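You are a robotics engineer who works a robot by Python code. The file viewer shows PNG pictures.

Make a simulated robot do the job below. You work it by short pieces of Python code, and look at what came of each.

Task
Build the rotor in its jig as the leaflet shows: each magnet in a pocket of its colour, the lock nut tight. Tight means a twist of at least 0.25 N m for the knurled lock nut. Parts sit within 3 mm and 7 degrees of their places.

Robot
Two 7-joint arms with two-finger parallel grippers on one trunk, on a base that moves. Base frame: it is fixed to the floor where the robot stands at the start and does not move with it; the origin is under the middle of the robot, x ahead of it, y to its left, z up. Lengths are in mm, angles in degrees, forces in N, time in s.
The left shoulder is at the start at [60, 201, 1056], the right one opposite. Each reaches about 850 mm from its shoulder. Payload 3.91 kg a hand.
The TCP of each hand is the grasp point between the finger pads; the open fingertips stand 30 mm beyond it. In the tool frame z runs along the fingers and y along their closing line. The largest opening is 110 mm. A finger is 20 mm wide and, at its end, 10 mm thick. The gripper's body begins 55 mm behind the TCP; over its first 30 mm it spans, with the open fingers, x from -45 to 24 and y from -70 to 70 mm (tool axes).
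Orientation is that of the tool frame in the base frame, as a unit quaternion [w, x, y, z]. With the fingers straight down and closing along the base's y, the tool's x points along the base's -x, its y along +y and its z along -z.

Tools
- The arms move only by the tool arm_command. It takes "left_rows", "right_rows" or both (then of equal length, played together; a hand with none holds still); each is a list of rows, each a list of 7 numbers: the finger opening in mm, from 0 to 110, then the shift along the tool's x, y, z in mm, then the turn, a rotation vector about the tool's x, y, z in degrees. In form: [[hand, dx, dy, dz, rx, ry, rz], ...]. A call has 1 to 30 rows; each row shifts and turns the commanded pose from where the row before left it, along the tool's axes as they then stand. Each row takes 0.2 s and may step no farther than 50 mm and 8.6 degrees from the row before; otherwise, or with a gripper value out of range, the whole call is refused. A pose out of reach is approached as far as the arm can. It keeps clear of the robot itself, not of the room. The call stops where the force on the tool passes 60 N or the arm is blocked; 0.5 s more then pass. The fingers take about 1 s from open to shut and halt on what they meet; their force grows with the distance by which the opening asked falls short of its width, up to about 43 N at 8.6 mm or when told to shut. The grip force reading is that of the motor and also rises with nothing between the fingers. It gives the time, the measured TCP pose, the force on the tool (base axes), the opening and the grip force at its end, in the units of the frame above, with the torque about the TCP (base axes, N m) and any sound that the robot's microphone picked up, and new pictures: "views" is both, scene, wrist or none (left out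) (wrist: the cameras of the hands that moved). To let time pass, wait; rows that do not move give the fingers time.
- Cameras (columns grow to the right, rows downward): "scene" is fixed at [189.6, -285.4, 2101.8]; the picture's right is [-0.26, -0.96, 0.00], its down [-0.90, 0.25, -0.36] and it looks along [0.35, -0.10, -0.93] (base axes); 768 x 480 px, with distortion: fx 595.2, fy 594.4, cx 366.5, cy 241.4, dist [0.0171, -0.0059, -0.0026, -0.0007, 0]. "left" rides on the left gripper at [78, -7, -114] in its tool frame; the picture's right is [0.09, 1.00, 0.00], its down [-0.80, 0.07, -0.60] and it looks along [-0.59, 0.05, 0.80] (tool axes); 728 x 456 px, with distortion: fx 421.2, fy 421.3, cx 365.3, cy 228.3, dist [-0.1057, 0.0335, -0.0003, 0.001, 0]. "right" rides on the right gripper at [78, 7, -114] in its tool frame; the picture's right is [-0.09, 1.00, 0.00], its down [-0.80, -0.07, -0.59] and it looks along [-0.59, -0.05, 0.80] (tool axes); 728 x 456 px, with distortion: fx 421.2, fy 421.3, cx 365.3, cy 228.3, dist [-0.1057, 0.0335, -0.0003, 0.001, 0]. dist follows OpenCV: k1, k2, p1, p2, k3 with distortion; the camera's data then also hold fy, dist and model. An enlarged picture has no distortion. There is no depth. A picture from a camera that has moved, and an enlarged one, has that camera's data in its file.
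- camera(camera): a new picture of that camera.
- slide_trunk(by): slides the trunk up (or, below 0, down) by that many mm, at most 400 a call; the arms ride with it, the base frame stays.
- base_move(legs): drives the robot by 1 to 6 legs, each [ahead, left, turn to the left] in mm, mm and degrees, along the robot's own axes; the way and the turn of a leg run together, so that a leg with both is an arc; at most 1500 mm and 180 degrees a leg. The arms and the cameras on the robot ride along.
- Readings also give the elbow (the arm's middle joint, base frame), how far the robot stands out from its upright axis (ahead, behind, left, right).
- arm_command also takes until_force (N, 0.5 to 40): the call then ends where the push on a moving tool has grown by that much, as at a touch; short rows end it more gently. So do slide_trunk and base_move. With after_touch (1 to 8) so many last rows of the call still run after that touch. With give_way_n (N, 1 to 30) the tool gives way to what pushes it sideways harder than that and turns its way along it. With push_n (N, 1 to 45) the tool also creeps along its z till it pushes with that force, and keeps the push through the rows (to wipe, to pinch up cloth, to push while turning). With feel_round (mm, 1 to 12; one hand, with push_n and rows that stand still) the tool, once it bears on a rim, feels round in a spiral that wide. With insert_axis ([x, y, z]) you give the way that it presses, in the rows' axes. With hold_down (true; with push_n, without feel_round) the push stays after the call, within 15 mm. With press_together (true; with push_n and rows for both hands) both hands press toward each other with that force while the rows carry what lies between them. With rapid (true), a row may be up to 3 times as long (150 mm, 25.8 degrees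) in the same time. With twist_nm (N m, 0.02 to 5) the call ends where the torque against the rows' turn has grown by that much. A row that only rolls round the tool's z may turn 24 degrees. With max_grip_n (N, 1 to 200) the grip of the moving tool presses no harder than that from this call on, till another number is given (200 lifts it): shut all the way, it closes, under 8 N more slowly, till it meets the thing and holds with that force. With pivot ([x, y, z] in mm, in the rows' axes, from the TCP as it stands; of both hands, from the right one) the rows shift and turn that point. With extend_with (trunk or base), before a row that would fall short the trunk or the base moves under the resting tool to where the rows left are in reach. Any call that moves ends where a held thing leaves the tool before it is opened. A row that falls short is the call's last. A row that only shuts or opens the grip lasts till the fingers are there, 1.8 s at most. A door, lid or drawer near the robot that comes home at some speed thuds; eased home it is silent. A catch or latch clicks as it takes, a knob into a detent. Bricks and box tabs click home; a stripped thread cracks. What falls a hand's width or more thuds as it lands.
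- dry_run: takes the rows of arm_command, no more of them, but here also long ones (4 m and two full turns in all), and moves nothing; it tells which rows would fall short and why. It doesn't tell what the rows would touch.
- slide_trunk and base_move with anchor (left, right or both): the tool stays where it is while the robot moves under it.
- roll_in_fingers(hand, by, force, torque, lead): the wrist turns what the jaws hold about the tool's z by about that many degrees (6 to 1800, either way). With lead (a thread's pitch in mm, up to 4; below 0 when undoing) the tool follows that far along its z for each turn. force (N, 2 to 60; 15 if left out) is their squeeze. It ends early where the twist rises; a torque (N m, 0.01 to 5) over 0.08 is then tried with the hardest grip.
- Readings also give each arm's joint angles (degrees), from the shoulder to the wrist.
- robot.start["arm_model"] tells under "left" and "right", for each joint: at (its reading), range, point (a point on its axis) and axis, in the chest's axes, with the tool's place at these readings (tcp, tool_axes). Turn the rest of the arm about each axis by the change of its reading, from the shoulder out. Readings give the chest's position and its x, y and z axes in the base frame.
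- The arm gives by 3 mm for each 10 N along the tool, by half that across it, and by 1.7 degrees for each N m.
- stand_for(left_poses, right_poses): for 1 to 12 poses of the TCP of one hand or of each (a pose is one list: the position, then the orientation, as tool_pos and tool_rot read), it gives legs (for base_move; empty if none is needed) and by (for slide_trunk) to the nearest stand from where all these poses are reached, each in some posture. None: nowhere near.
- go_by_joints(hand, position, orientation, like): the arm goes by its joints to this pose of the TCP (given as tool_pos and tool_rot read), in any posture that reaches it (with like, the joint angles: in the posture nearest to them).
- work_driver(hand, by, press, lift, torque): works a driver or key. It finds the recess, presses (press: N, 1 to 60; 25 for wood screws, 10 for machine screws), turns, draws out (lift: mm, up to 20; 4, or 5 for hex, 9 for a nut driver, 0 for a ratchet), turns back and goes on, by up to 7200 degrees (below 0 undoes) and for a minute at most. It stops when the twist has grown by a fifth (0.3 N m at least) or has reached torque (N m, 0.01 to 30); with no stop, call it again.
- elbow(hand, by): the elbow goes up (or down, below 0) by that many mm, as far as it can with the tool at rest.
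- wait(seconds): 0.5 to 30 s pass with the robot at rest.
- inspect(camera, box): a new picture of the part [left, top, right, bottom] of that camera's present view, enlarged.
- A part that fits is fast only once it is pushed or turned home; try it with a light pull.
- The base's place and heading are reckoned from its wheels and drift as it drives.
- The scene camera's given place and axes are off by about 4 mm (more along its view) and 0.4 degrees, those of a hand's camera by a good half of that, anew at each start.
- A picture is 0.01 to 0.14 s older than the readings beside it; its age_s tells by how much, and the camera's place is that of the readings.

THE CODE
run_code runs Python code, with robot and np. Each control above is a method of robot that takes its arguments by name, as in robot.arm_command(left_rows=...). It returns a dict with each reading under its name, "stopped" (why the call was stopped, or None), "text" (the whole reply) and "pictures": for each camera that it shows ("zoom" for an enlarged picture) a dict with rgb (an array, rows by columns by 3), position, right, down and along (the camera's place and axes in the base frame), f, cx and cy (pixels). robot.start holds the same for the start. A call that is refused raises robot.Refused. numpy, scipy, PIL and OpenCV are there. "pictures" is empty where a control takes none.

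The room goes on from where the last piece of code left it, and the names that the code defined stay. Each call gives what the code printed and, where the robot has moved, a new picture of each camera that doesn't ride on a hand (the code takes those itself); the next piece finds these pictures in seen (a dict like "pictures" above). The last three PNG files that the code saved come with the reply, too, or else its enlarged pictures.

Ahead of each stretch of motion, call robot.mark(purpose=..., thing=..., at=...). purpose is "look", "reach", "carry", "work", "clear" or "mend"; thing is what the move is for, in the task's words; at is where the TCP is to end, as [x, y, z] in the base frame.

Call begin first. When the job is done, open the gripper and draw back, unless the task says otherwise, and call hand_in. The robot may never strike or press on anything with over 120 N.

Request:
begin()

```text
The code runs in /workdir/runs/start0.
t: 0.0
left_tool_pos: [315.3, 324.1, 1219.9]
left_tool_rot: [0.0, 0.0, 1.0, 0.0]
left_wrist_force: [0.4, -0.2, 0.2]
left_wrist_torque: [0.0, -0.04, 0.04]
left_width: 110.0
left_gripper_force: 0.1
left_joint angles: [7.0, -9.0, 7.9, 88.6, -19.1, 100.1, -2.6]
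left_elbow: [6.9, 308.9, 1372.5]
right_tool_pos: [364.9, -256.0, 1151.7]
right_tool_rot: [0.002, 0.001, 1.0, 0.001]
right_wrist_force: [0.0, 0.4, -0.4]
right_wrist_torque: [0.02, 0.02, 0.05]
right_width: 110.0
right_gripper_force: 0.1
right_joint angles: [7.4, -0.3, 17.1, 97.0, -19.7, 86.9, 11.6]
right_elbow: [58.0, -315.6, 1377.2]
trunk travel left (down, up): [-500.0, 90.0]
robot x, y, heading: [2.1, 2.2, 0.1]
stands out: [410.0, 287.0, 394.0, 384.0]
chest position: [1.7, -1.1, 1054.5]
chest axes: [[1.0, 0.0, -0.0009], [0.0, 1.0, -0.0001], [0.0009, 0.0001, 1.0]]
at 0 s; pictures: scene
```

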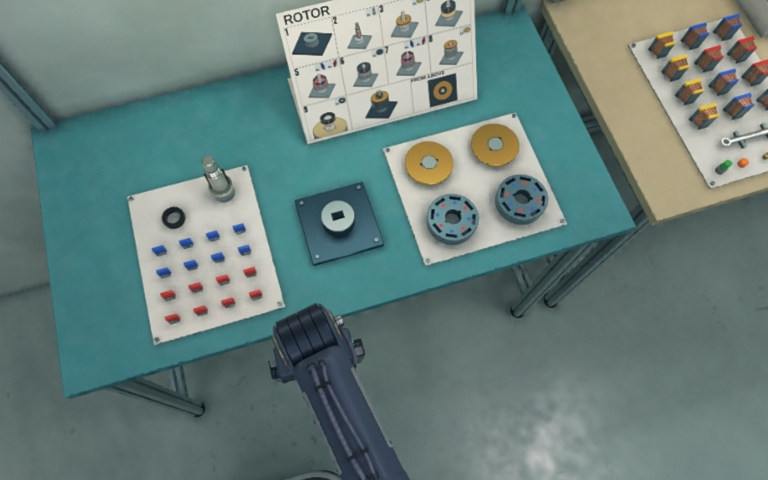

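```python
from PIL import Image
import cv2
def save(p,name): Image.fromarray(p['rgb']).save(name)
r=robot.inspect(camera='scene',box=[270,0,490,145]); save(r['pictures']['zoom'],'a.png')
print(r['text'])
r=robot.inspect(camera='scene',box=[380,100,580,270]); save(r['pictures']['zoom'],'b.png')
r=robot.inspect(camera='scene',box=[115,145,395,350]); save(r['pictures']['zoom'],'c.png')
print(robot.start.keys())
print({k:v for k,v in robot.start['pictures']['scene'].items() if k!='rgb'})
print(robot.start['arm_model'])
```

```text
3.33 times; it has an f, cx and cy of its own
dict_keys(['stopped', 'text', 't', 'left_tool_pos', 'left_tool_rot', 'left_wrist_force', 'left_wrist_torque', 'left_width', 'left_gripper_force', 'left_joint angles', 'left_elbow', 'right_tool_pos', 'right_tool_rot', 'right_wrist_force', 'right_wrist_torque', 'right_width', 'right_gripper_force', 'right_joint angles', 'right_elbow', 'trunk travel left (down, up)', 'robot x, y, heading', 'stands out', 'chest position', 'chest axes', 'pictures', 'arm_model'])
{'position': array([ 189.6, -285.4, 2101.8]), 'right': array([-0.2642, -0.9645,  0.    ]), 'down': array([-0.8983,  0.2461, -0.3639]), 'along': array([ 0.3509, -0.0962, -0.9314]), 'f': 595.2, 'cx': 366.5, 'cy': 241.4, 'fy': 594.4, 'dist': array([ 0.0171, -0.0059, -0.0026, -0.0007,  0.    ]), 'model': 'radial', 'age_s': 0.073}
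{'left': {'at': [6.96, -9.03, 7.87, 88.59, -19.13, 100.08, -2.61], 'range': [[-129.0, 129.0], [-84.0, 118.0], [-147.0, 147.0], [2.0, 152.0], [-164.0, 164.0], [-115.0, 115.0], [-172.0, 172.0]], 'point': [[59.2, 146.1, -150.9], [59.1, 201.3, 0.3], [43.2, 233.8, 95.0], [6.2, 309.7, 316.0], [104.3, 314.2, 333.6], [313.0, 323.7, 370.9], [313.0, 323.7, 300.9]], 'axis': [[-0.0008, 0.3428, 0.9394], [-0.1208, 0.9325, -0.3404], [0.1566, -0.3207, -0.9342], [0.0145, 0.9465, -0.3225], [-0.9834, -0.0449, -0.1758], [-0.0456, 0.999, 0.0], [-0.0008, -0.0001, 1.0]], 'slides': [False, False, False, False, False, False, False], 'tcp': [313.1, 323.7, 165.9], 'tool_axes': [[-1.0, 0.0, -0.0008], [0.0, 1.0, 0.0001], [0.0008, 0.0001, -1.0]]}, 'right': {'at': [7.36, -0.3, 17.09, 97.03, -19.73, 86.87, 11.55], 'range': [[-129.0, 129.0], [-84.0, 118.0], [-147.0, 147.0], [2.0, 152.0], [-164.0, 164.0], [-115.0, 115.0], [-172.0, 172.0]], 'point': [[59.2, -146.3, -150.9], [59.1, -201.5, 0.3], [58.5, -236.2, 95.5], [57.0, -317.2, 317.8], [154.8, -297.5, 312.6], [362.4, -255.5, 301.6], [362.6, -255.5, 231.6]], 'axis': [[0.0008, 0.343, -0.9394], [0.1277, 0.9316, 0.3403], [-0.006, -0.3423, 0.9396], [-0.1693, 0.9264, 0.3364], [0.9789, 0.1978, -0.052], [-0.1981, 0.9802, -0.0007], [0.0026, -0.0002, -1.0]], 'slides': [False, False, False, False, False, False, False], 'tcp': [363.0, -255.5, 96.6], 'tool_axes': [[-1.0, 0.0023, -0.0026], [0.0023, 1.0, -0.0002], [0.0026, -0.0002, -1.0]]}}
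at 0 s; pictures: a.png, b.png, c.png
```

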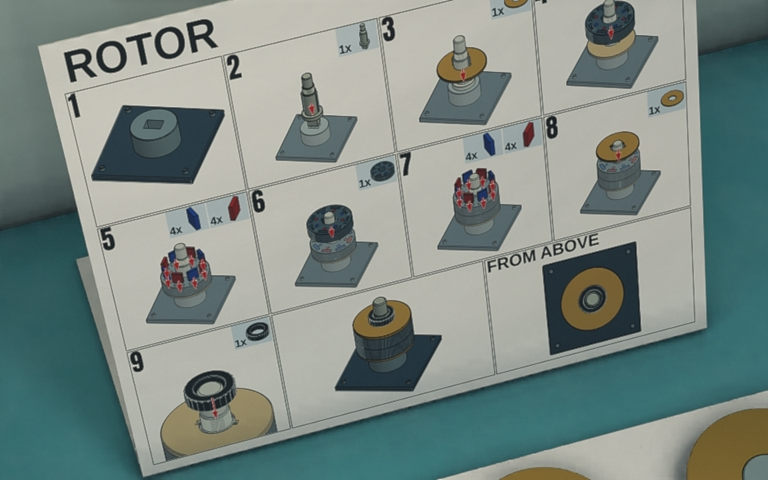

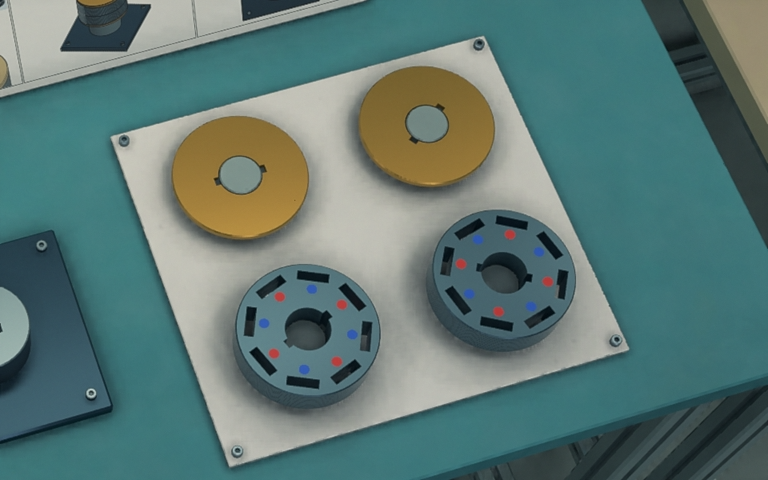

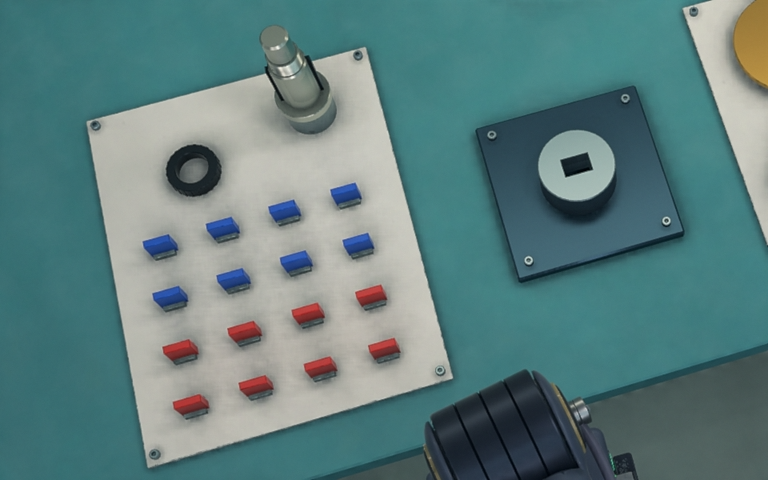

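```python
def zoom(cam,box,name=None):
    r=robot.inspect(camera=cam,box=box); p=r['pictures']['zoom']
    if name: save(p,name)
    return p
zoom('scene',[280,0,390,70],'a.png');zoom('scene',[370,0,480,70],'b.png');zoom('scene',[290,50,400,120],'c.png')
```

```text
at 0 s; pictures: a.png, b.png, c.png
```

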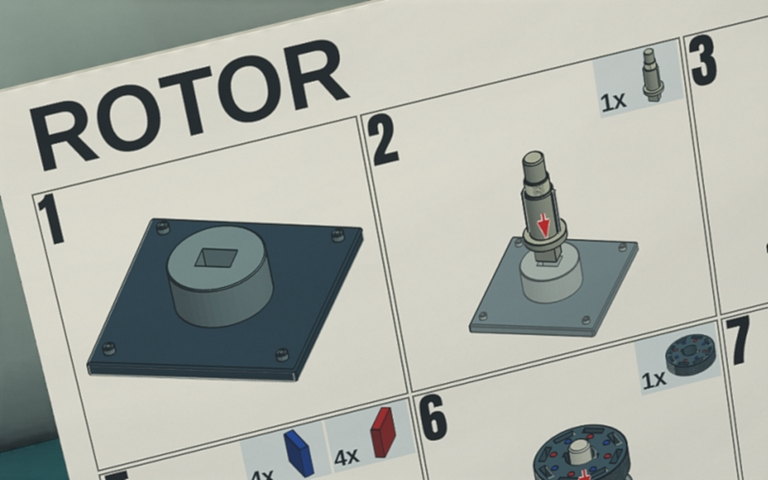

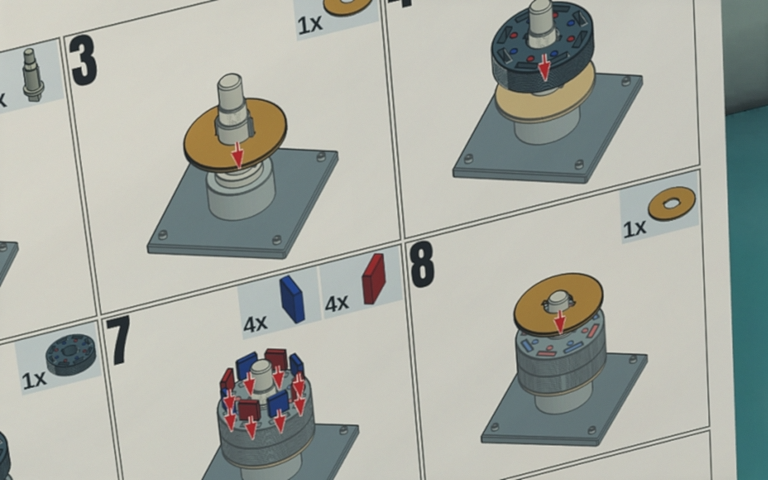

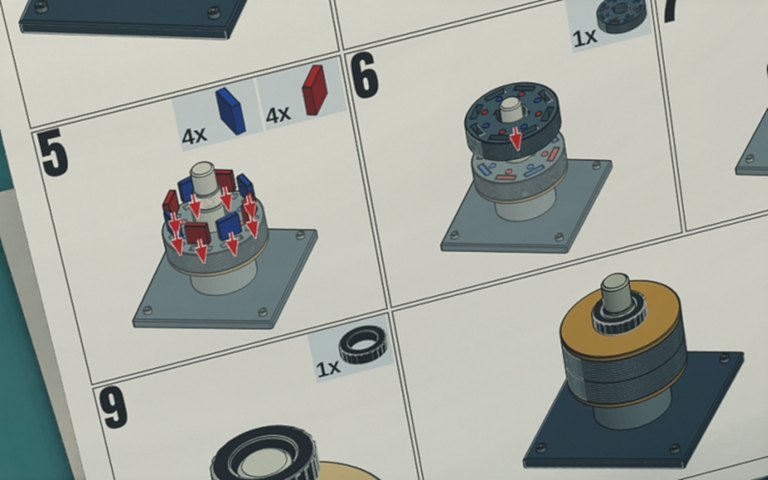

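```python
zoom('scene',[380,25,485,115],'a.png');zoom('scene',[300,80,410,148],'b.png');zoom('scene',[155,145,260,235],'c.png')
```

```text
at 0 s; pictures: a.png, b.png, c.png
```

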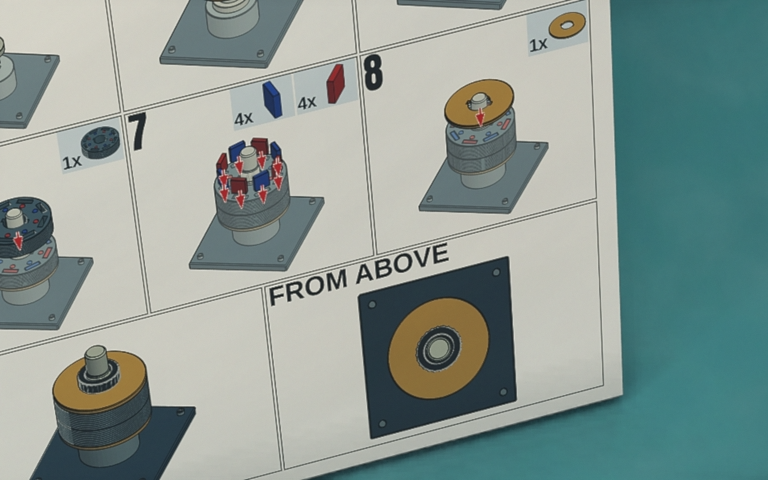

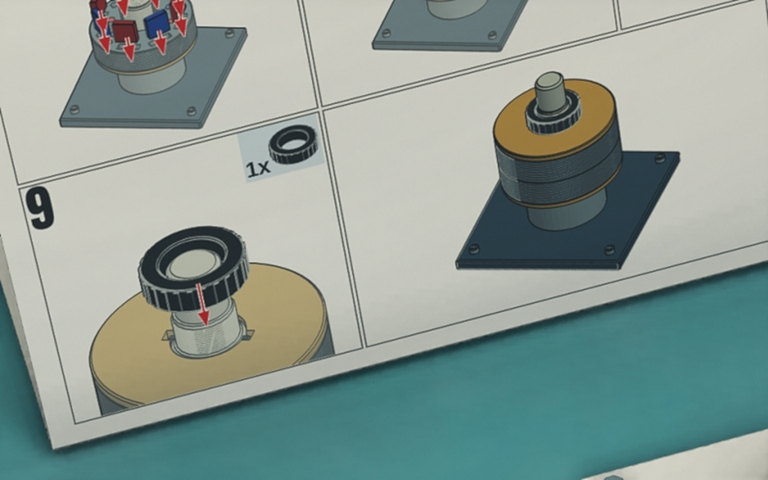

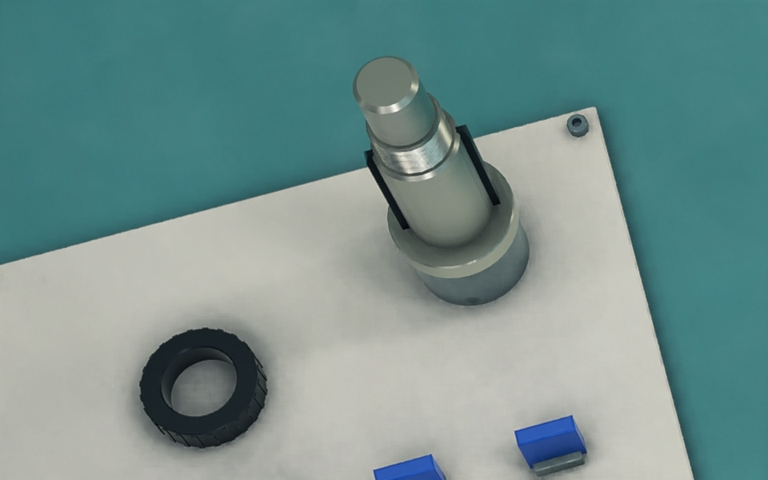

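```python
pl=robot.camera(camera='left')['pictures']['left']; save(pl,'a.png')
pr=robot.camera(camera='right')['pictures']['right']; save(pr,'b.png')
print({k:v for k,v in pl.items() if k!='rgb'});print({k:v for k,v in pr.items() if k!='rgb'})
```

```text
{'position': array([ 237.3,  316.4, 1334.8]), 'right': array([-0.0879,  0.9961, -0.001 ]), 'down': array([0.8013, 0.0713, 0.594 ]), 'along': array([ 0.5918,  0.0514, -0.8044]), 'f': 421.2, 'cx': 365.3, 'cy': 228.3, 'fy': 421.3, 'dist': array([-0.1057,  0.0335, -0.0003,  0.001 ,  0.    ]), 'model': 'radial', 'age_s': 0.078}
{'position': array([ 285.6, -248.6, 1265.4]), 'right': array([8.94e-02, 9.96e-01, 2.00e-04]), 'down': array([ 0.8008, -0.072 ,  0.5946]), 'along': array([ 0.5922, -0.053 , -0.8041]), 'f': 421.2, 'cx': 365.3, 'cy': 228.3, 'fy': 421.3, 'dist': array([-0.1057,  0.0335, -0.0003,  0.001 ,  0.    ]), 'model': 'radial', 'age_s': 0.087}
at 0 s; pictures: a.png, b.png
```

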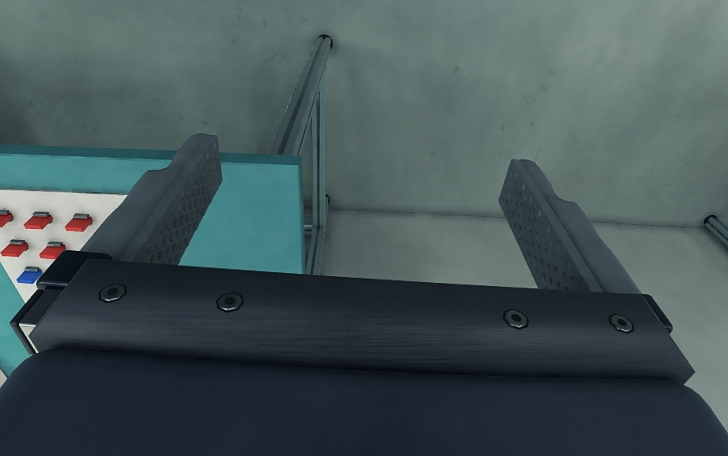

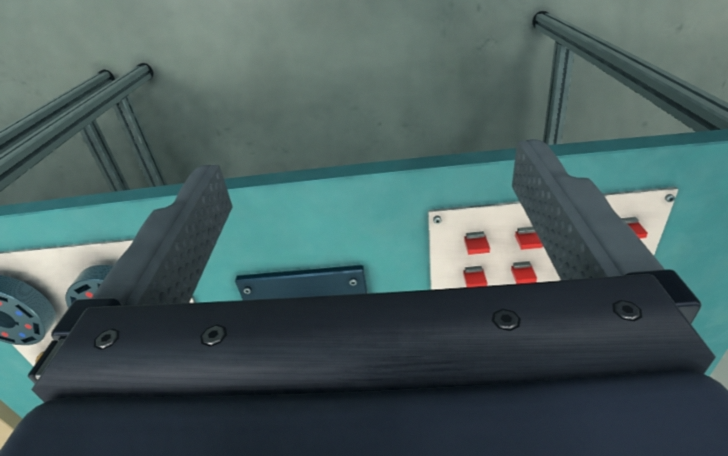

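```python
from scipy.spatial.transform import Rotation as Rot
def ray(p,u,v):
    fx=p['f']; fy=p.get('fy',fx)
    if 'dist' in p and p['dist'] is not None:
        K=np.array([[fx,0,p['cx']],[0,fy,p['cy']],[0,0,1.]])
        x,y=cv2.undistortPointsIter(np.array([[[u,v]]],float),K,np.array(p['dist'],float),None,None,(3,50,1e-9))[0,0]
    else:
        x=(u-p['cx'])/fx;y=(v-p['cy'])/fy
    d=np.array(p['along'])+x*np.array(p['right'])+y*np.array(p['down'])
    return np.array(p['position'],float),d/np.linalg.norm(d)
def onz(p,u,v,z):
    o,d=ray(p,u,v); return o+d*(z-o[2])/d[2]
def proj(p,P):
    P=np.atleast_2d(np.array(P,float))-p['position']
    M=np.array([p['right'],p['down'],p['along']]).T
    c=np.linalg.solve(M,P.T).T
    x=c[:,0]/c[:,2];y=c[:,1]/c[:,2]
    if 'dist' in p and p['dist'] is not None:
        k1,k2,p1,p2,k3=p['dist']; r2=x*x+y*y; k=1+k1*r2+k2*r2**2+k3*r2**3
        x,y=x*k+2*p1*x*y+p2*(r2+2*x*x), y*k+p1*(r2+2*y*y)+2*p2*x*y
    return np.c_[p['cx']+p['f']*x,p['cy']+p.get('fy',p['f'])*y]
def tri(*obs):
    A=np.zeros((3,3));b=np.zeros(3);rs=[]
    for p,u,v in obs:
        o,d=ray(p,u,v);M=np.eye(3)-np.outer(d,d);A+=M;b+=M@o;rs.append((o,d))
    X=np.linalg.solve(A,b)
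    return X,[np.linalg.norm(np.cross(X-o,d)) for o,d in rs]
np.set_printoptions(precision=2,suppress=True,linewidth=160)
zr1=zoom('right',[415,175,695,300],'a.png')
zr2=zoom('right',[220,240,380,320],'b.png')
zl1=zoom('left',[0,170,160,300],'c.png')
print({k:v for k,v in zr1.items() if k!='rgb'},zr1['rgb'].shape)
```

```text
{'position': array([ 285.6, -248.6, 1265.4]), 'right': array([0.09, 1.  , 0.  ]), 'down': array([ 0.8 , -0.07,  0.59]), 'along': array([ 0.59, -0.05, -0.8 ]), 'f': 1023.5, 'cx': -121.1, 'cy': 202.6, 'age_s': 0.087} (453, 728, 3)
at 0 s; pictures: a.png, b.png, c.png
```

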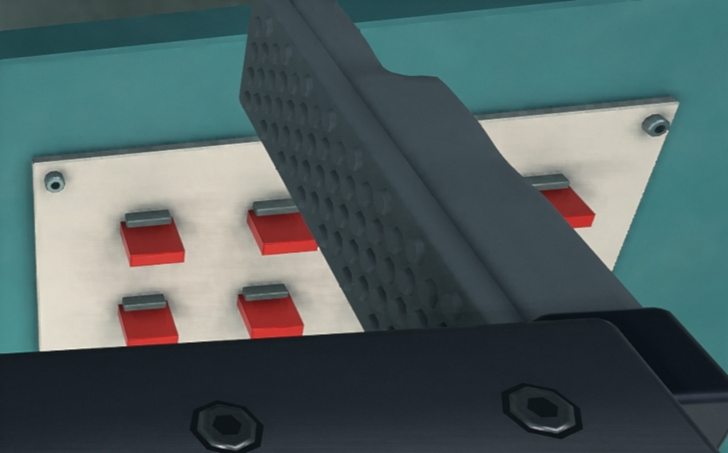

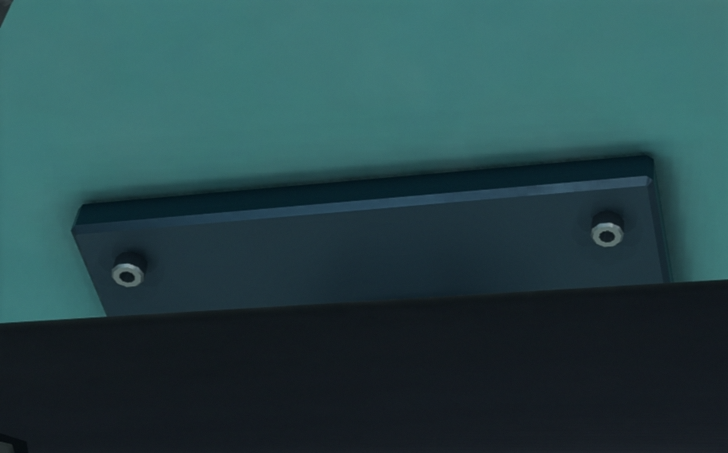

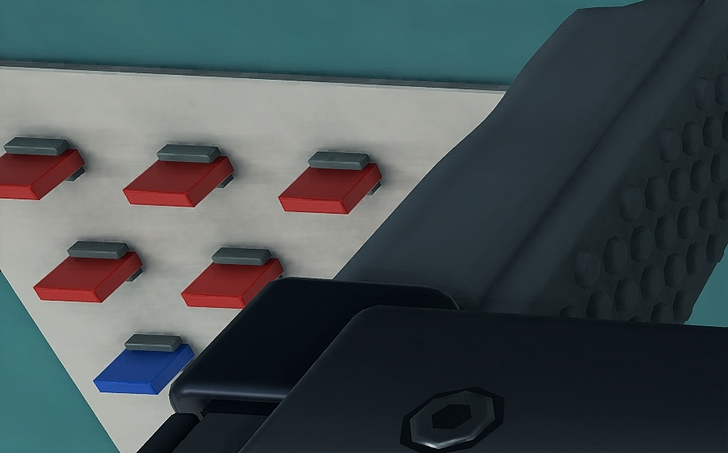

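```python
zs1=zoom('scene',[275,175,403,270],'a.png')
zs2=zoom('scene',[135,215,295,350],'b.png')
zs3=zoom('scene',[420,165,555,250],'c.png')
```

```text
at 0 s; pictures: a.png, b.png, c.png
```

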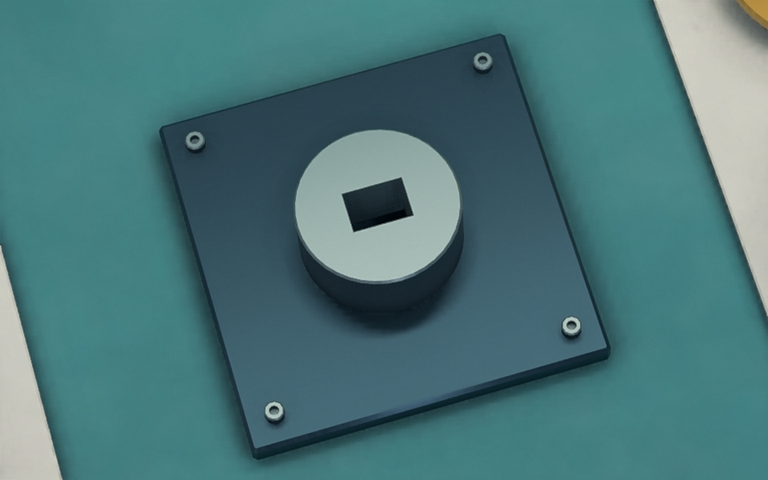

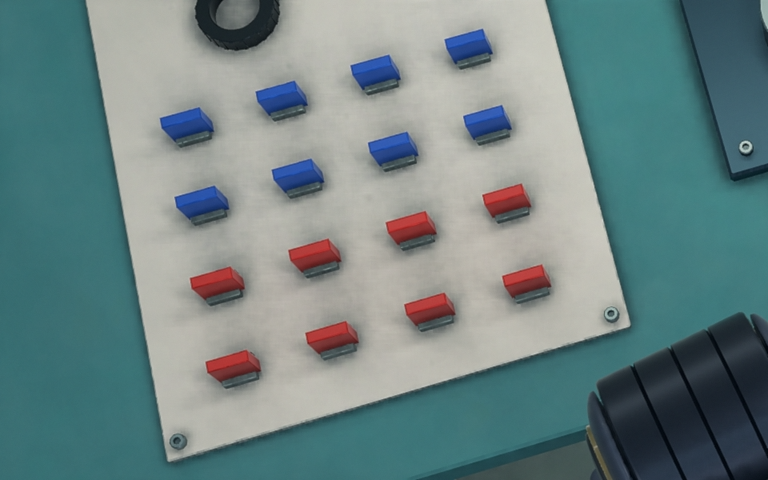

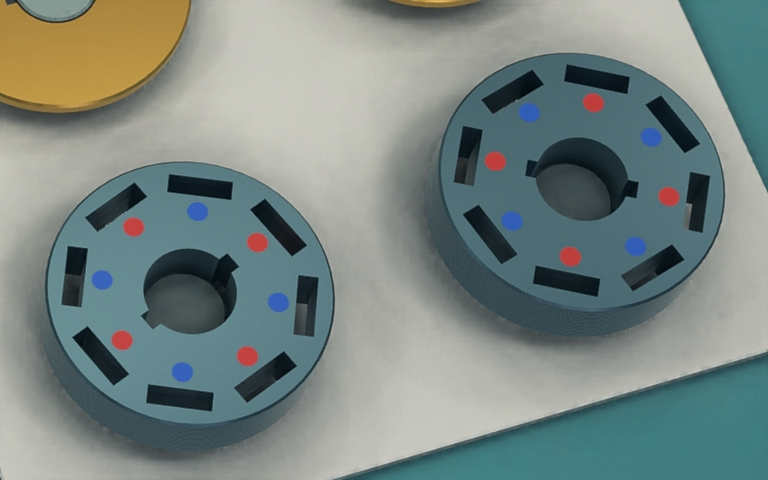

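```python
print('tray screw near right',tri((zs2,611.5,313.5),(zr1,54.5,184.5)))
print('tray screw near left',tri((zs2,177.5,441),(zr1,657,127)))
print('jig screw NL',tri((zs1,274,411),(zr2,607,235)))
print('jig screw NR',tri((zs1,571.5,325.5),(zr2,127,275)))
print('tray corner NR',tri((zs2,630,325),(zr1,33,163)))
print('tray corner NL',tri((zs2,167,461),(zr1,678,102)))
# magnets: top-face centre
print('mag near row, leftmost',tri((zs2,232,361),(zl1,311,205)))
print('mag near row, 2nd',tri((zs2,330.5,332),(zl1,156,198)))
print('mag near row, rightmost',tri((zs2,525.5,276),(zr1,157,258)))
```

```text
tray screw near right (array([ 559.56, -195.46,  889.71]), [np.float64(1.8389091214464588), np.float64(1.8389091214464115)])
tray screw near left (array([548.98,  60.33, 895.39]), [np.float64(1.2914818845906184), np.float64(1.2914818845906235)])
jig screw NL (array([ 639.74, -296.91,  893.33]), [np.float64(1.607633790826688), np.float64(1.6076337908268543)])
jig screw NR (array([ 645.22, -431.26,  890.72]), [np.float64(1.0874673405712418), np.float64(1.0874673405713193)])
tray corner NR (array([ 552.17, -204.1 ,  882.06]), [np.float64(1.7407122795408712), np.float64(1.7407122795409935)])
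tray corner NL (array([540.59,  69.29, 889.99]), [np.float64(1.2421932321186748), np.float64(1.2421932321186304)])
mag near row, leftmost (array([557.52,   1.13, 958.55]), [np.float64(10.58482626250222), np.float64(10.584826262502313)])
mag near row, 2nd (array([560.4 , -53.19, 956.54]), [np.float64(10.209420538786654), np.float64(10.209420538786363)])
mag near row, rightmost (array([ 587.42, -153.19,  913.14]), [np.float64(2.2385774320598033), np.float64(2.238577432059716)])
at 0 s; pictures: none, as the robot has not moved
```

```python
print(tri((zs2,330.5,332),(zl1,311,205)))
print(tri((zs2,428.5,304),(zl1,156,198)))
print(tri((zs2,428.5,304),(zl1,311,205)))
print(tri((zs2,525.5,276),(zl1,156,198)))
print(tri((zr1,157,258),(zl1,20,193)))
print(tri((zr1,287,248),(zl1,156,198)))
print(tri((zr1,287,248),(zs2,428.5,304)))
```

```text
(array([585.09, -39.6 , 910.75]), [np.float64(0.5778810772044922), np.float64(0.5778810772043431)])
(array([586.49, -97.5 , 911.23]), [np.float64(0.552321475999534), np.float64(0.552321475999445)])
(array([614.57, -84.12, 859.3 ]), [np.float64(10.629938392777163), np.float64(10.62993839277704)])
(array([ 614.64, -145.62,  862.65]), [np.float64(9.884341881527167), np.float64(9.884341881526955)])
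(array([ 589.35, -150.17,  909.85]), [np.float64(0.14906086267078772), np.float64(0.14906086267077462)])
(array([584.15, -94.88, 914.38]), [np.float64(0.677638525957303), np.float64(0.6776385259573316)])
(array([584.85, -96.56, 915.5 ]), [np.float64(1.5686835721695827), np.float64(1.5686835721695336)])
at 0 s; pictures: none, as the robot has not moved
```

```python
S={}
def zs(name,cu,cv_,w=128,fn=None):
    h=w*480/768
    S[name]=zoom('scene',[cu-w/2,cv_-h/2,cu+w/2,cv_+h/2],fn); return S[name]
zs('shaft',218,180,96,'a.png');zs('disc1',429,163,96,'b.png');zs('disc2',495,145,96,'c.png')
zs('core1',453,219,96);zs('core2',521,199,96);zs('nut',174,217,96);zs('jig',339,219,96)
S['full']=robot.camera(camera='scene')['pictures']['scene']
sc=S['full']
for n,uv in dict(tNL=(66,395),tNR=(634,230),tFL=(32,130),tFR=(526,8)).items(): print(n,onz(sc,*uv,881))
for n,uv in dict(shaft=(222,192),nut=(174,218),jig=(340,224),core1=(453,222),core2=(520,202),d1=(429,166),d2=(494,148)).items(): print(n,onz(sc,*uv,886))
```

```text
tNL [489.36 252.79 881.  ]
tNR [ 518.56 -989.43  881.  ]
tFL [1128.78  274.54  881.  ]
tFR [1165.09 -980.46  881.  ]
shaft [ 849.62 -127.43  886.  ]
nut [814.14 -13.23 886.  ]
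jig [ 703.17 -365.25  886.  ]
core1 [ 641.48 -608.48  886.  ]
core2 [ 648.04 -769.04  886.  ]
d1 [ 789.67 -599.3   886.  ]
d2 [ 794.65 -759.65  886.  ]
at 0 s; pictures: a.png, b.png, c.png
```

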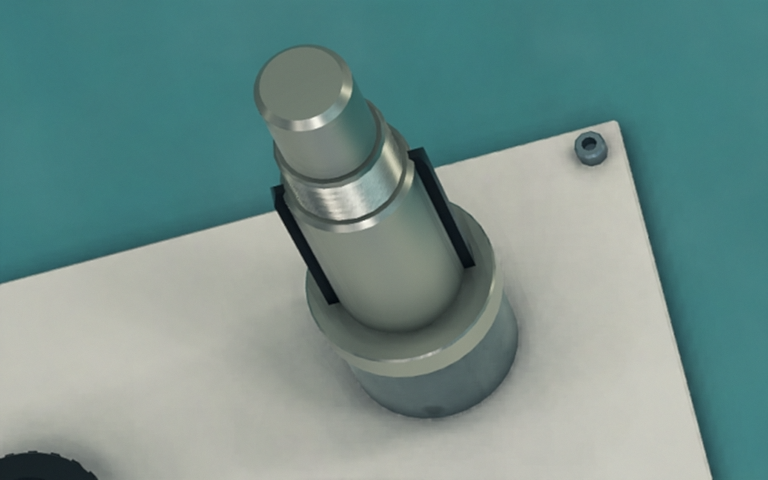

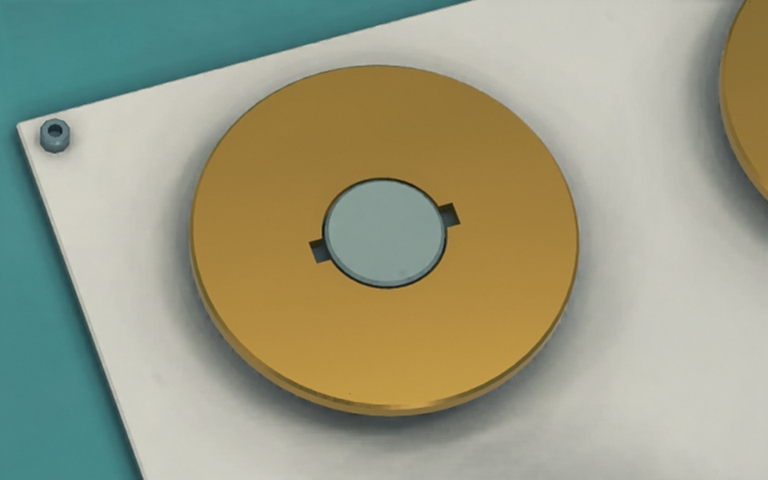

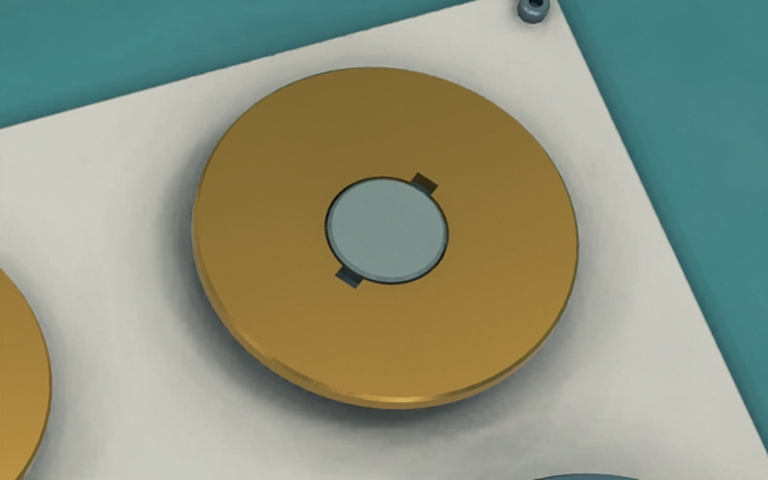

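```python
save(S['core1'],'a.png');save(S['core2'],'b.png');save(S['jig'],'c.png')
```

```text
at 0 s; pictures: a.png, b.png, c.png
```

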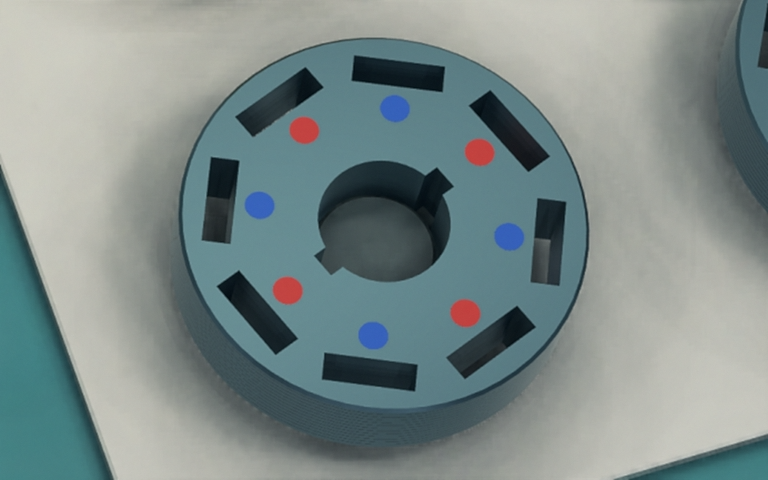

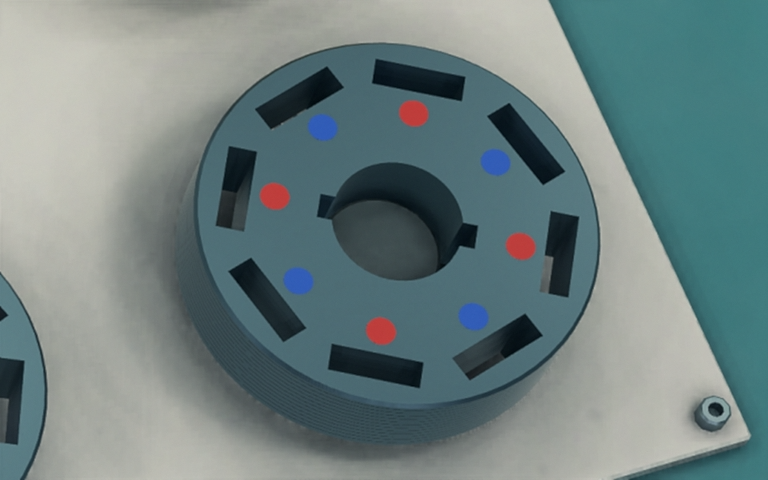

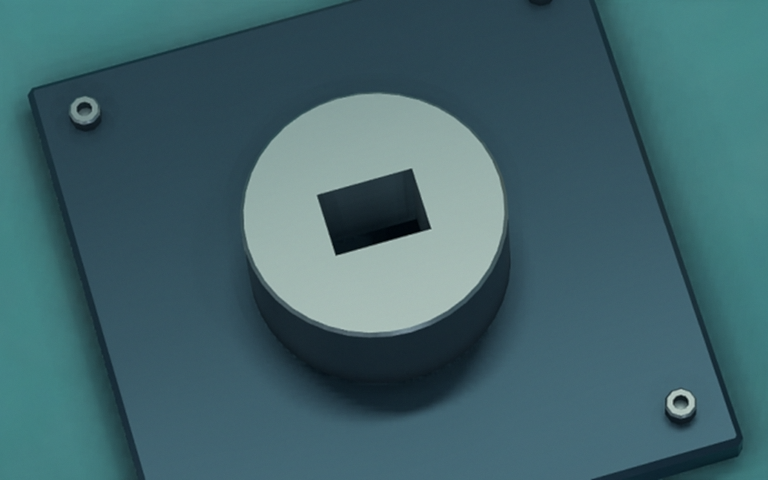

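```python
from scipy.optimize import least_squares
from scipy import ndimage as ndi
def cfit(P):
    P=np.array(P)[:,:2];A=np.c_[2*P,np.ones(len(P))];b=(P**2).sum(1)
    s=np.linalg.lstsq(A,b,rcond=None)[0];c=s[:2];R=np.sqrt(s[2]+c@c)
    return c,R,np.std(np.linalg.norm(P-c,axis=1))
def zfor(p,u,v,xy):
    o,d=ray(p,u,v);t=((np.array(xy[:2])-o[:2])@d[:2])/(d[:2]@d[:2]);return o+t*d
js=np.array([onz(zs1,u,v,893) for u,v in [(194.5,140.5),(482.5,61),(571.5,325.5),(274,411)]]);print(js,js.mean(0))
jc=js.mean(0)
print('ang',np.degrees(np.arctan2(*(js[0]-js[3]+js[1]-js[2])[1::-1])))
p=S['jig']
q=[(317.5,195.5),(412.5,168),(431.5,229),(336,255.5)]
print(zfor(p,*np.mean(q,0),jc))
zj=zfor(p,*np.mean(q,0),jc)[2]
Q=np.array([onz(p,*a,zj) for a in q]);print(Q,[np.linalg.norm(Q[i]-Q[i-1]) for i in range(4)])
print('socket ang',np.degrees(np.arctan2(*(Q[0]-Q[1]+Q[3]-Q[2])[1::-1])))
print(cfit([onz(p,*a,zj) for a in [(244,212),(375,93),(508,212),(375,337)]]))
# cores
for n,dots,bot,rim,bore in [('core1',[(394.5,108.5),(479.5,152.5),(509,236.5),(465,313),(373,335.5),(287.5,290.5),(259,205),(304,130)],(385,447),[(179,215),(378,38),(589,230),(390,409)],[(318,220),(382,160),(451,225),(387,282)]),
   ('core2',[(413.5,113.5),(495.5,162),(520.5,246.5),(473,316.5),(381,331),(298,280.5),(274.5,196),(322.5,127.5)],(385,444),[(195,205),(385,43),(600,240),(410,405)],[(332,215),(393,162),(464,228),(402,280)])]:
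    p=S[n];D=np.array([onz(p,*a,914) for a in dots]);c,R,e=cfit(D);print(n,c,R,e,np.degrees(np.arctan2(D[:,1]-c[1],D[:,0]-c[0])))
    print(cfit([onz(p,*a,914) for a in rim]),cfit([onz(p,*a,914) for a in bore]))
p=S['core1']
for q in [[(354,55.5),(445,66),(443,92),(352,81.5)],[(324,352.5),(417.5,364),(415.5,391),(322,379.5)],[(537,198),(566.5,201.5),(559.5,285.5),(530.5,282)]]:
    Q=np.array([onz(p,*a,914) for a in q]);print(Q.mean(0),[np.linalg.norm(Q[i]-Q[i-1]) for i in range(4)])
a=onz(p,382,160,914);print('core height',zfor(p,374,197,a))
# shaft
p=S['shaft']
base=cfit([onz(p,*a,885) for a in [(350,370),(385,406),(430,418),(480,403),(511,368),(518,335)]]);print(base)
print('top',zfor(p,303,83,base[0]))
```

```text
[[ 772.8  -294.48  893.  ]
 [ 776.96 -427.82  893.  ]
 [ 643.75 -431.89  893.  ]
 [ 639.52 -298.49  893.  ]] [ 708.26 -363.17  893.  ]
ang 1.7363413780721937
[ 708.25 -363.25  922.52]
[[ 717.06 -349.57  922.52]
 [ 718.17 -376.48  922.52]
 [ 699.3  -376.92  922.52]
 [ 698.56 -350.08  922.52]] [np.float64(18.5168485361606), np.float64(26.9341354313759), np.float64(18.88427486647307), np.float64(26.844066312713426)]
socket ang 91.97158130151617
(array([ 707.63, -363.54]), np.float64(35.937798999206294), np.float64(0.1611983517673106))
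core1 [ 643.17 -605.06] 34.12823346269119 0.030010686753552136 [ -23.29  -68.49 -113.13 -158.28  156.74  111.81   66.72   21.62]
(array([ 643.24, -605.09]), np.float64(55.52858947557299), np.float64(0.30944174109977945)) (array([ 643.18, -605.25]), np.float64(18.139444555879876), np.float64(0.01953594723516116))
core2 [ 648.17 -768.15] 34.13396492329785 0.05891320913874675 [ -28.35  -73.25 -118.41 -163.42  151.75  106.55   61.64   16.76]
(array([ 648.15, -768.12]), np.float64(55.534576728310206), np.float64(0.18404800289156684)) (array([ 648.24, -768.38]), np.float64(18.10472725132484), np.float64(0.059876311632832795))
[ 684.25 -622.94  914.  ] [np.float64(7.996964093383479), np.float64(25.18929109316663), np.float64(7.989608604165235), np.float64(25.13391216516152)]
[ 602.02 -587.42  914.  ] [np.float64(7.898660398264494), np.float64(25.262272789698148), np.float64(7.890456556103356), np.float64(25.205954807342554)]
[ 625.48 -646.34  914.  ] [np.float64(25.15083765010863), np.float64(8.059912385556506), np.float64(25.162706288940274), np.float64(7.869181782165828)]
core height [ 660.   -611.2   889.89]
(array([ 847.19, -131.99]), np.float64(24.23050440655953), np.float64(0.32624294955626754))
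top [ 847.18 -131.93 1034.18]
at 0 s; pictures: none, as the robot has not moved
```

```python
zr3=zoom('right',[0,245,150,355],'a.png')
im=pr['rgb'].copy()
def pose(r,h): 
    q=r[h+'_tool_rot'];return np.array(r[h+'_tool_pos'],float),Rot.from_quat([q[1],q[2],q[3],q[0]])
P,R=pose(robot.start,'right')
for y in (-55,55):
  for x in (-10,10):
    for z in (30,0):
        uv=proj(pr,P+R.apply([x,y,z]))[0];cv2.circle(im,tuple(int(round(a)) for a in uv),2,(255,255,0),-1)
Image.fromarray(im).save('b.png')
```

```text
at 0 s; pictures: a.png, b.png
```

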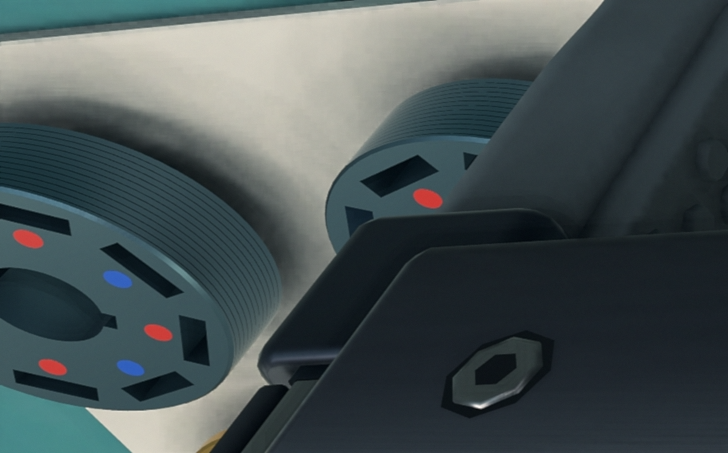

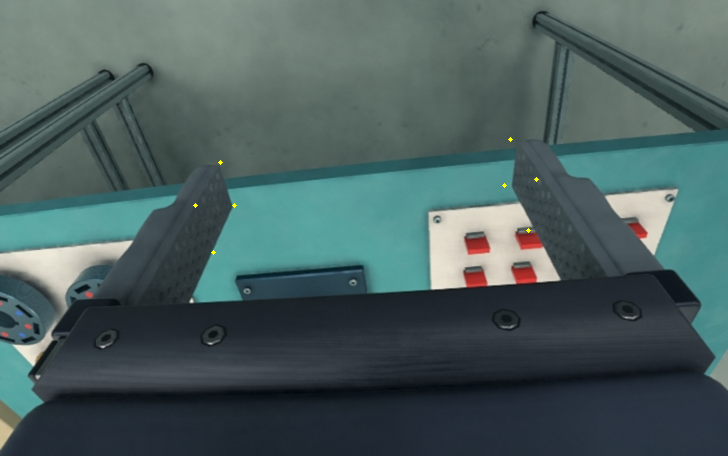

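```python
p=S['core2']
for a,b in [((158,332),(274.5,196)),((117,279),(298,280.5)),((28,238),(381,331)),((130,367),(322.5,127.5)),((52,367),(413.5,113.5))]:
    print(tri((zr3,*a),(p,*b)), onz(zr3,*a,914))
print(tri((zr3,428,198),(S['core1'],373,335.5)),tri((zr3,428,198),(S['core1'],465,313)))
zf1=zoom('right',[130,140,290,310],'a.png');zf2=zoom('right',[470,125,630,295],'b.png')
zs('core2w',521,199,80,'c.png')
```

```text
(array([ 662.35, -735.95,  919.43]), [np.float64(0.14472149134933449), np.float64(0.14472149134935372)]) [ 668.4  -743.54  914.  ]
(array([ 636.35, -733.18,  919.69]), [np.float64(0.08105132757854237), np.float64(0.08105132757852493)]) [ 642.2  -741.13  914.  ]
(array([ 616.24, -749.9 ,  919.28]), [np.float64(0.048605493416607644), np.float64(0.048605493416685366)]) [ 621.33 -757.53  914.  ]
(array([ 678.66, -756.13,  919.38]), [np.float64(0.12228989860945362), np.float64(0.1222898986092501)]) [ 684.89 -763.97  914.  ]
(array([ 675.98, -781.9 ,  919.64]), [np.float64(0.14944459366507798), np.float64(0.14944459366493518)]) [ 682.5  -790.55  914.  ]
(array([ 595.46, -588.24,  942.52]), [np.float64(7.318260248213961), np.float64(7.3182602482139645)]) (array([ 609.79, -615.89,  919.66]), [np.float64(0.36170739864333923), np.float64(0.36170739864345763)])
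at 0 s; pictures: a.png, b.png, c.png
```

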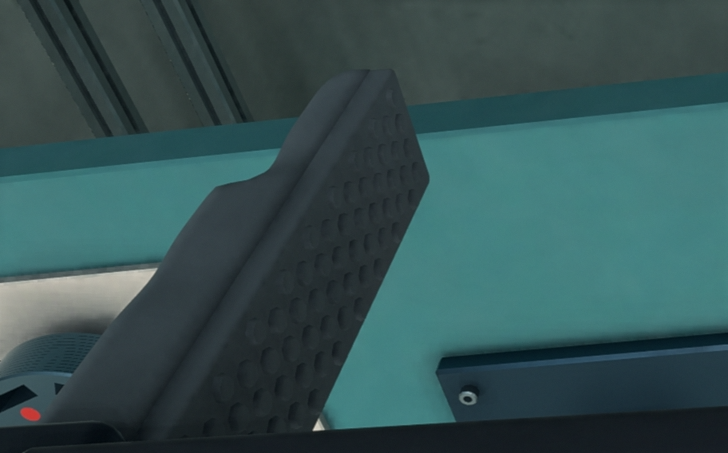

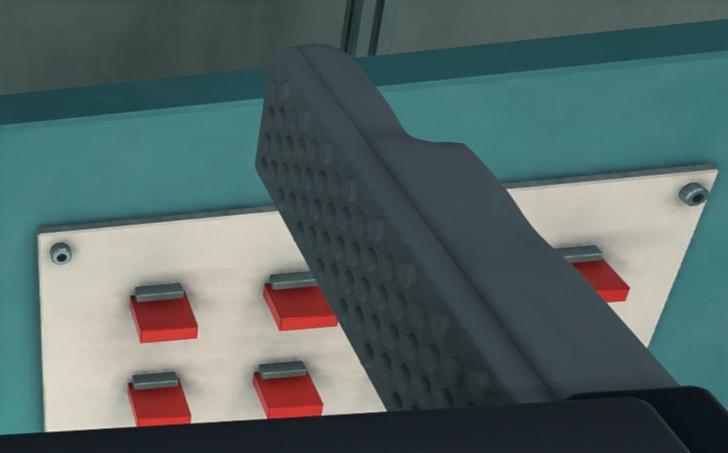

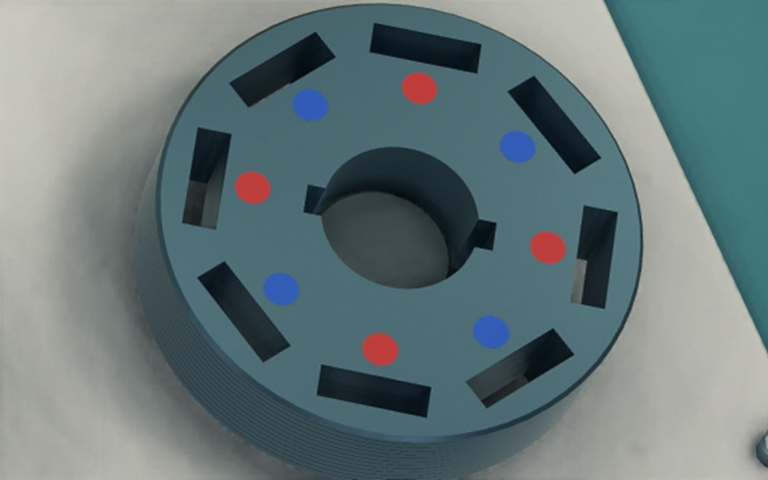

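```python
P,R=pose(robot.start,'right')
def intool(p,u,v,P,R,axis,val):
    o,d=ray(p,u,v);o=R.inv().apply(o-P);d=R.inv().apply(d);return o+d*(val-o[axis])/d[axis]
for p,a in [(zf1,(392,68)),(zf1,(430,180)),(zf2,(275,50)),(zf2,(255,165))]:
    print(intool(p,*a,P,R,2,30))
print('far edge at x=-10')
for p,a in [(zf1,(430,180)),(zf1,(311,430)),(zf2,(255,165)),(zf2,(388,410))]:
    print(intool(p,*a,P,R,0,-10))
print('outer profile at x=+10')
for p,a in [(zf1,(392,68)),(zf1,(350,70)),(zf1,(318,95)),(zf1,(270,168)),(zf1,(217,187)),(zf1,(140,295)),(zf1,(48,420)),(zf2,(275,50)),(zf2,(330,45)),(zf2,(360,65)),(zf2,(410,135)),(zf2,(466,144)),(zf2,(535,230)),(zf2,(675,385))]:
    print(intool(p,*a,P,R,0,10))
zf3=zoom('left',[90,120,270,280],'a.png');zf4=zoom('left',[480,145,660,305],'b.png')
def ortho(p,c,z,half=64,s=6,ang=0):
    # top view: picture up = +x, picture left = +y
    n=int(2*half*s);j,i=np.meshgrid(np.arange(n),np.arange(n))
    a=(n/2-0.5-i)/s;b=(n/2-0.5-j)/s;ca,sa=np.cos(np.radians(ang)),np.sin(np.radians(ang))
    X=np.c_[(c[0]+a*ca-b*sa).ravel(),(c[1]+a*sa+b*ca).ravel(),np.full(n*n,z)]
    uv=proj(p,X).astype(np.float32)
    return cv2.remap(p['rgb'],uv[:,0].reshape(n,n),uv[:,1].reshape(n,n),cv2.INTER_CUBIC)
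c=onz(S['core1'],384.2,221.5,919.5);print(c)
o=ortho(S['core1'],c,919.5)
for r_ in (55,18):cv2.circle(o,(384,384),int(r_*6),(255,255,0),1)
Image.fromarray(o).save('c.png')
```

```text
[  9.19 -55.98  30.  ]
[-10.74 -55.83  30.  ]
[ 8.76 58.53 30.  ]
[-10.31  57.96  30.  ]
far edge at x=-10
[-10.   -55.31  28.81]
[-10.   -55.46 -24.73]
[-10.    57.78  29.51]
[-10.    57.5  -24.81]
outer profile at x=+10
[ 10.   -55.25  28.32]
[ 10.   -61.7   28.76]
[ 10.   -64.    21.57]
[ 10.   -63.54   2.37]
[ 10.   -68.94  -1.3 ]
[ 10.   -68.43 -22.6 ]
[ 10.   -68.29 -41.35]
[10.   57.63 27.45]
[10.   65.31 27.66]
[10.   67.05 20.85]
[10.   66.14  1.46]
[10.   71.46 -1.57]
[ 10.    70.72 -19.78]
[ 10.    71.   -43.98]
[ 640.87 -603.62  919.5 ]
at 0 s; pictures: a.png, b.png, c.png
```

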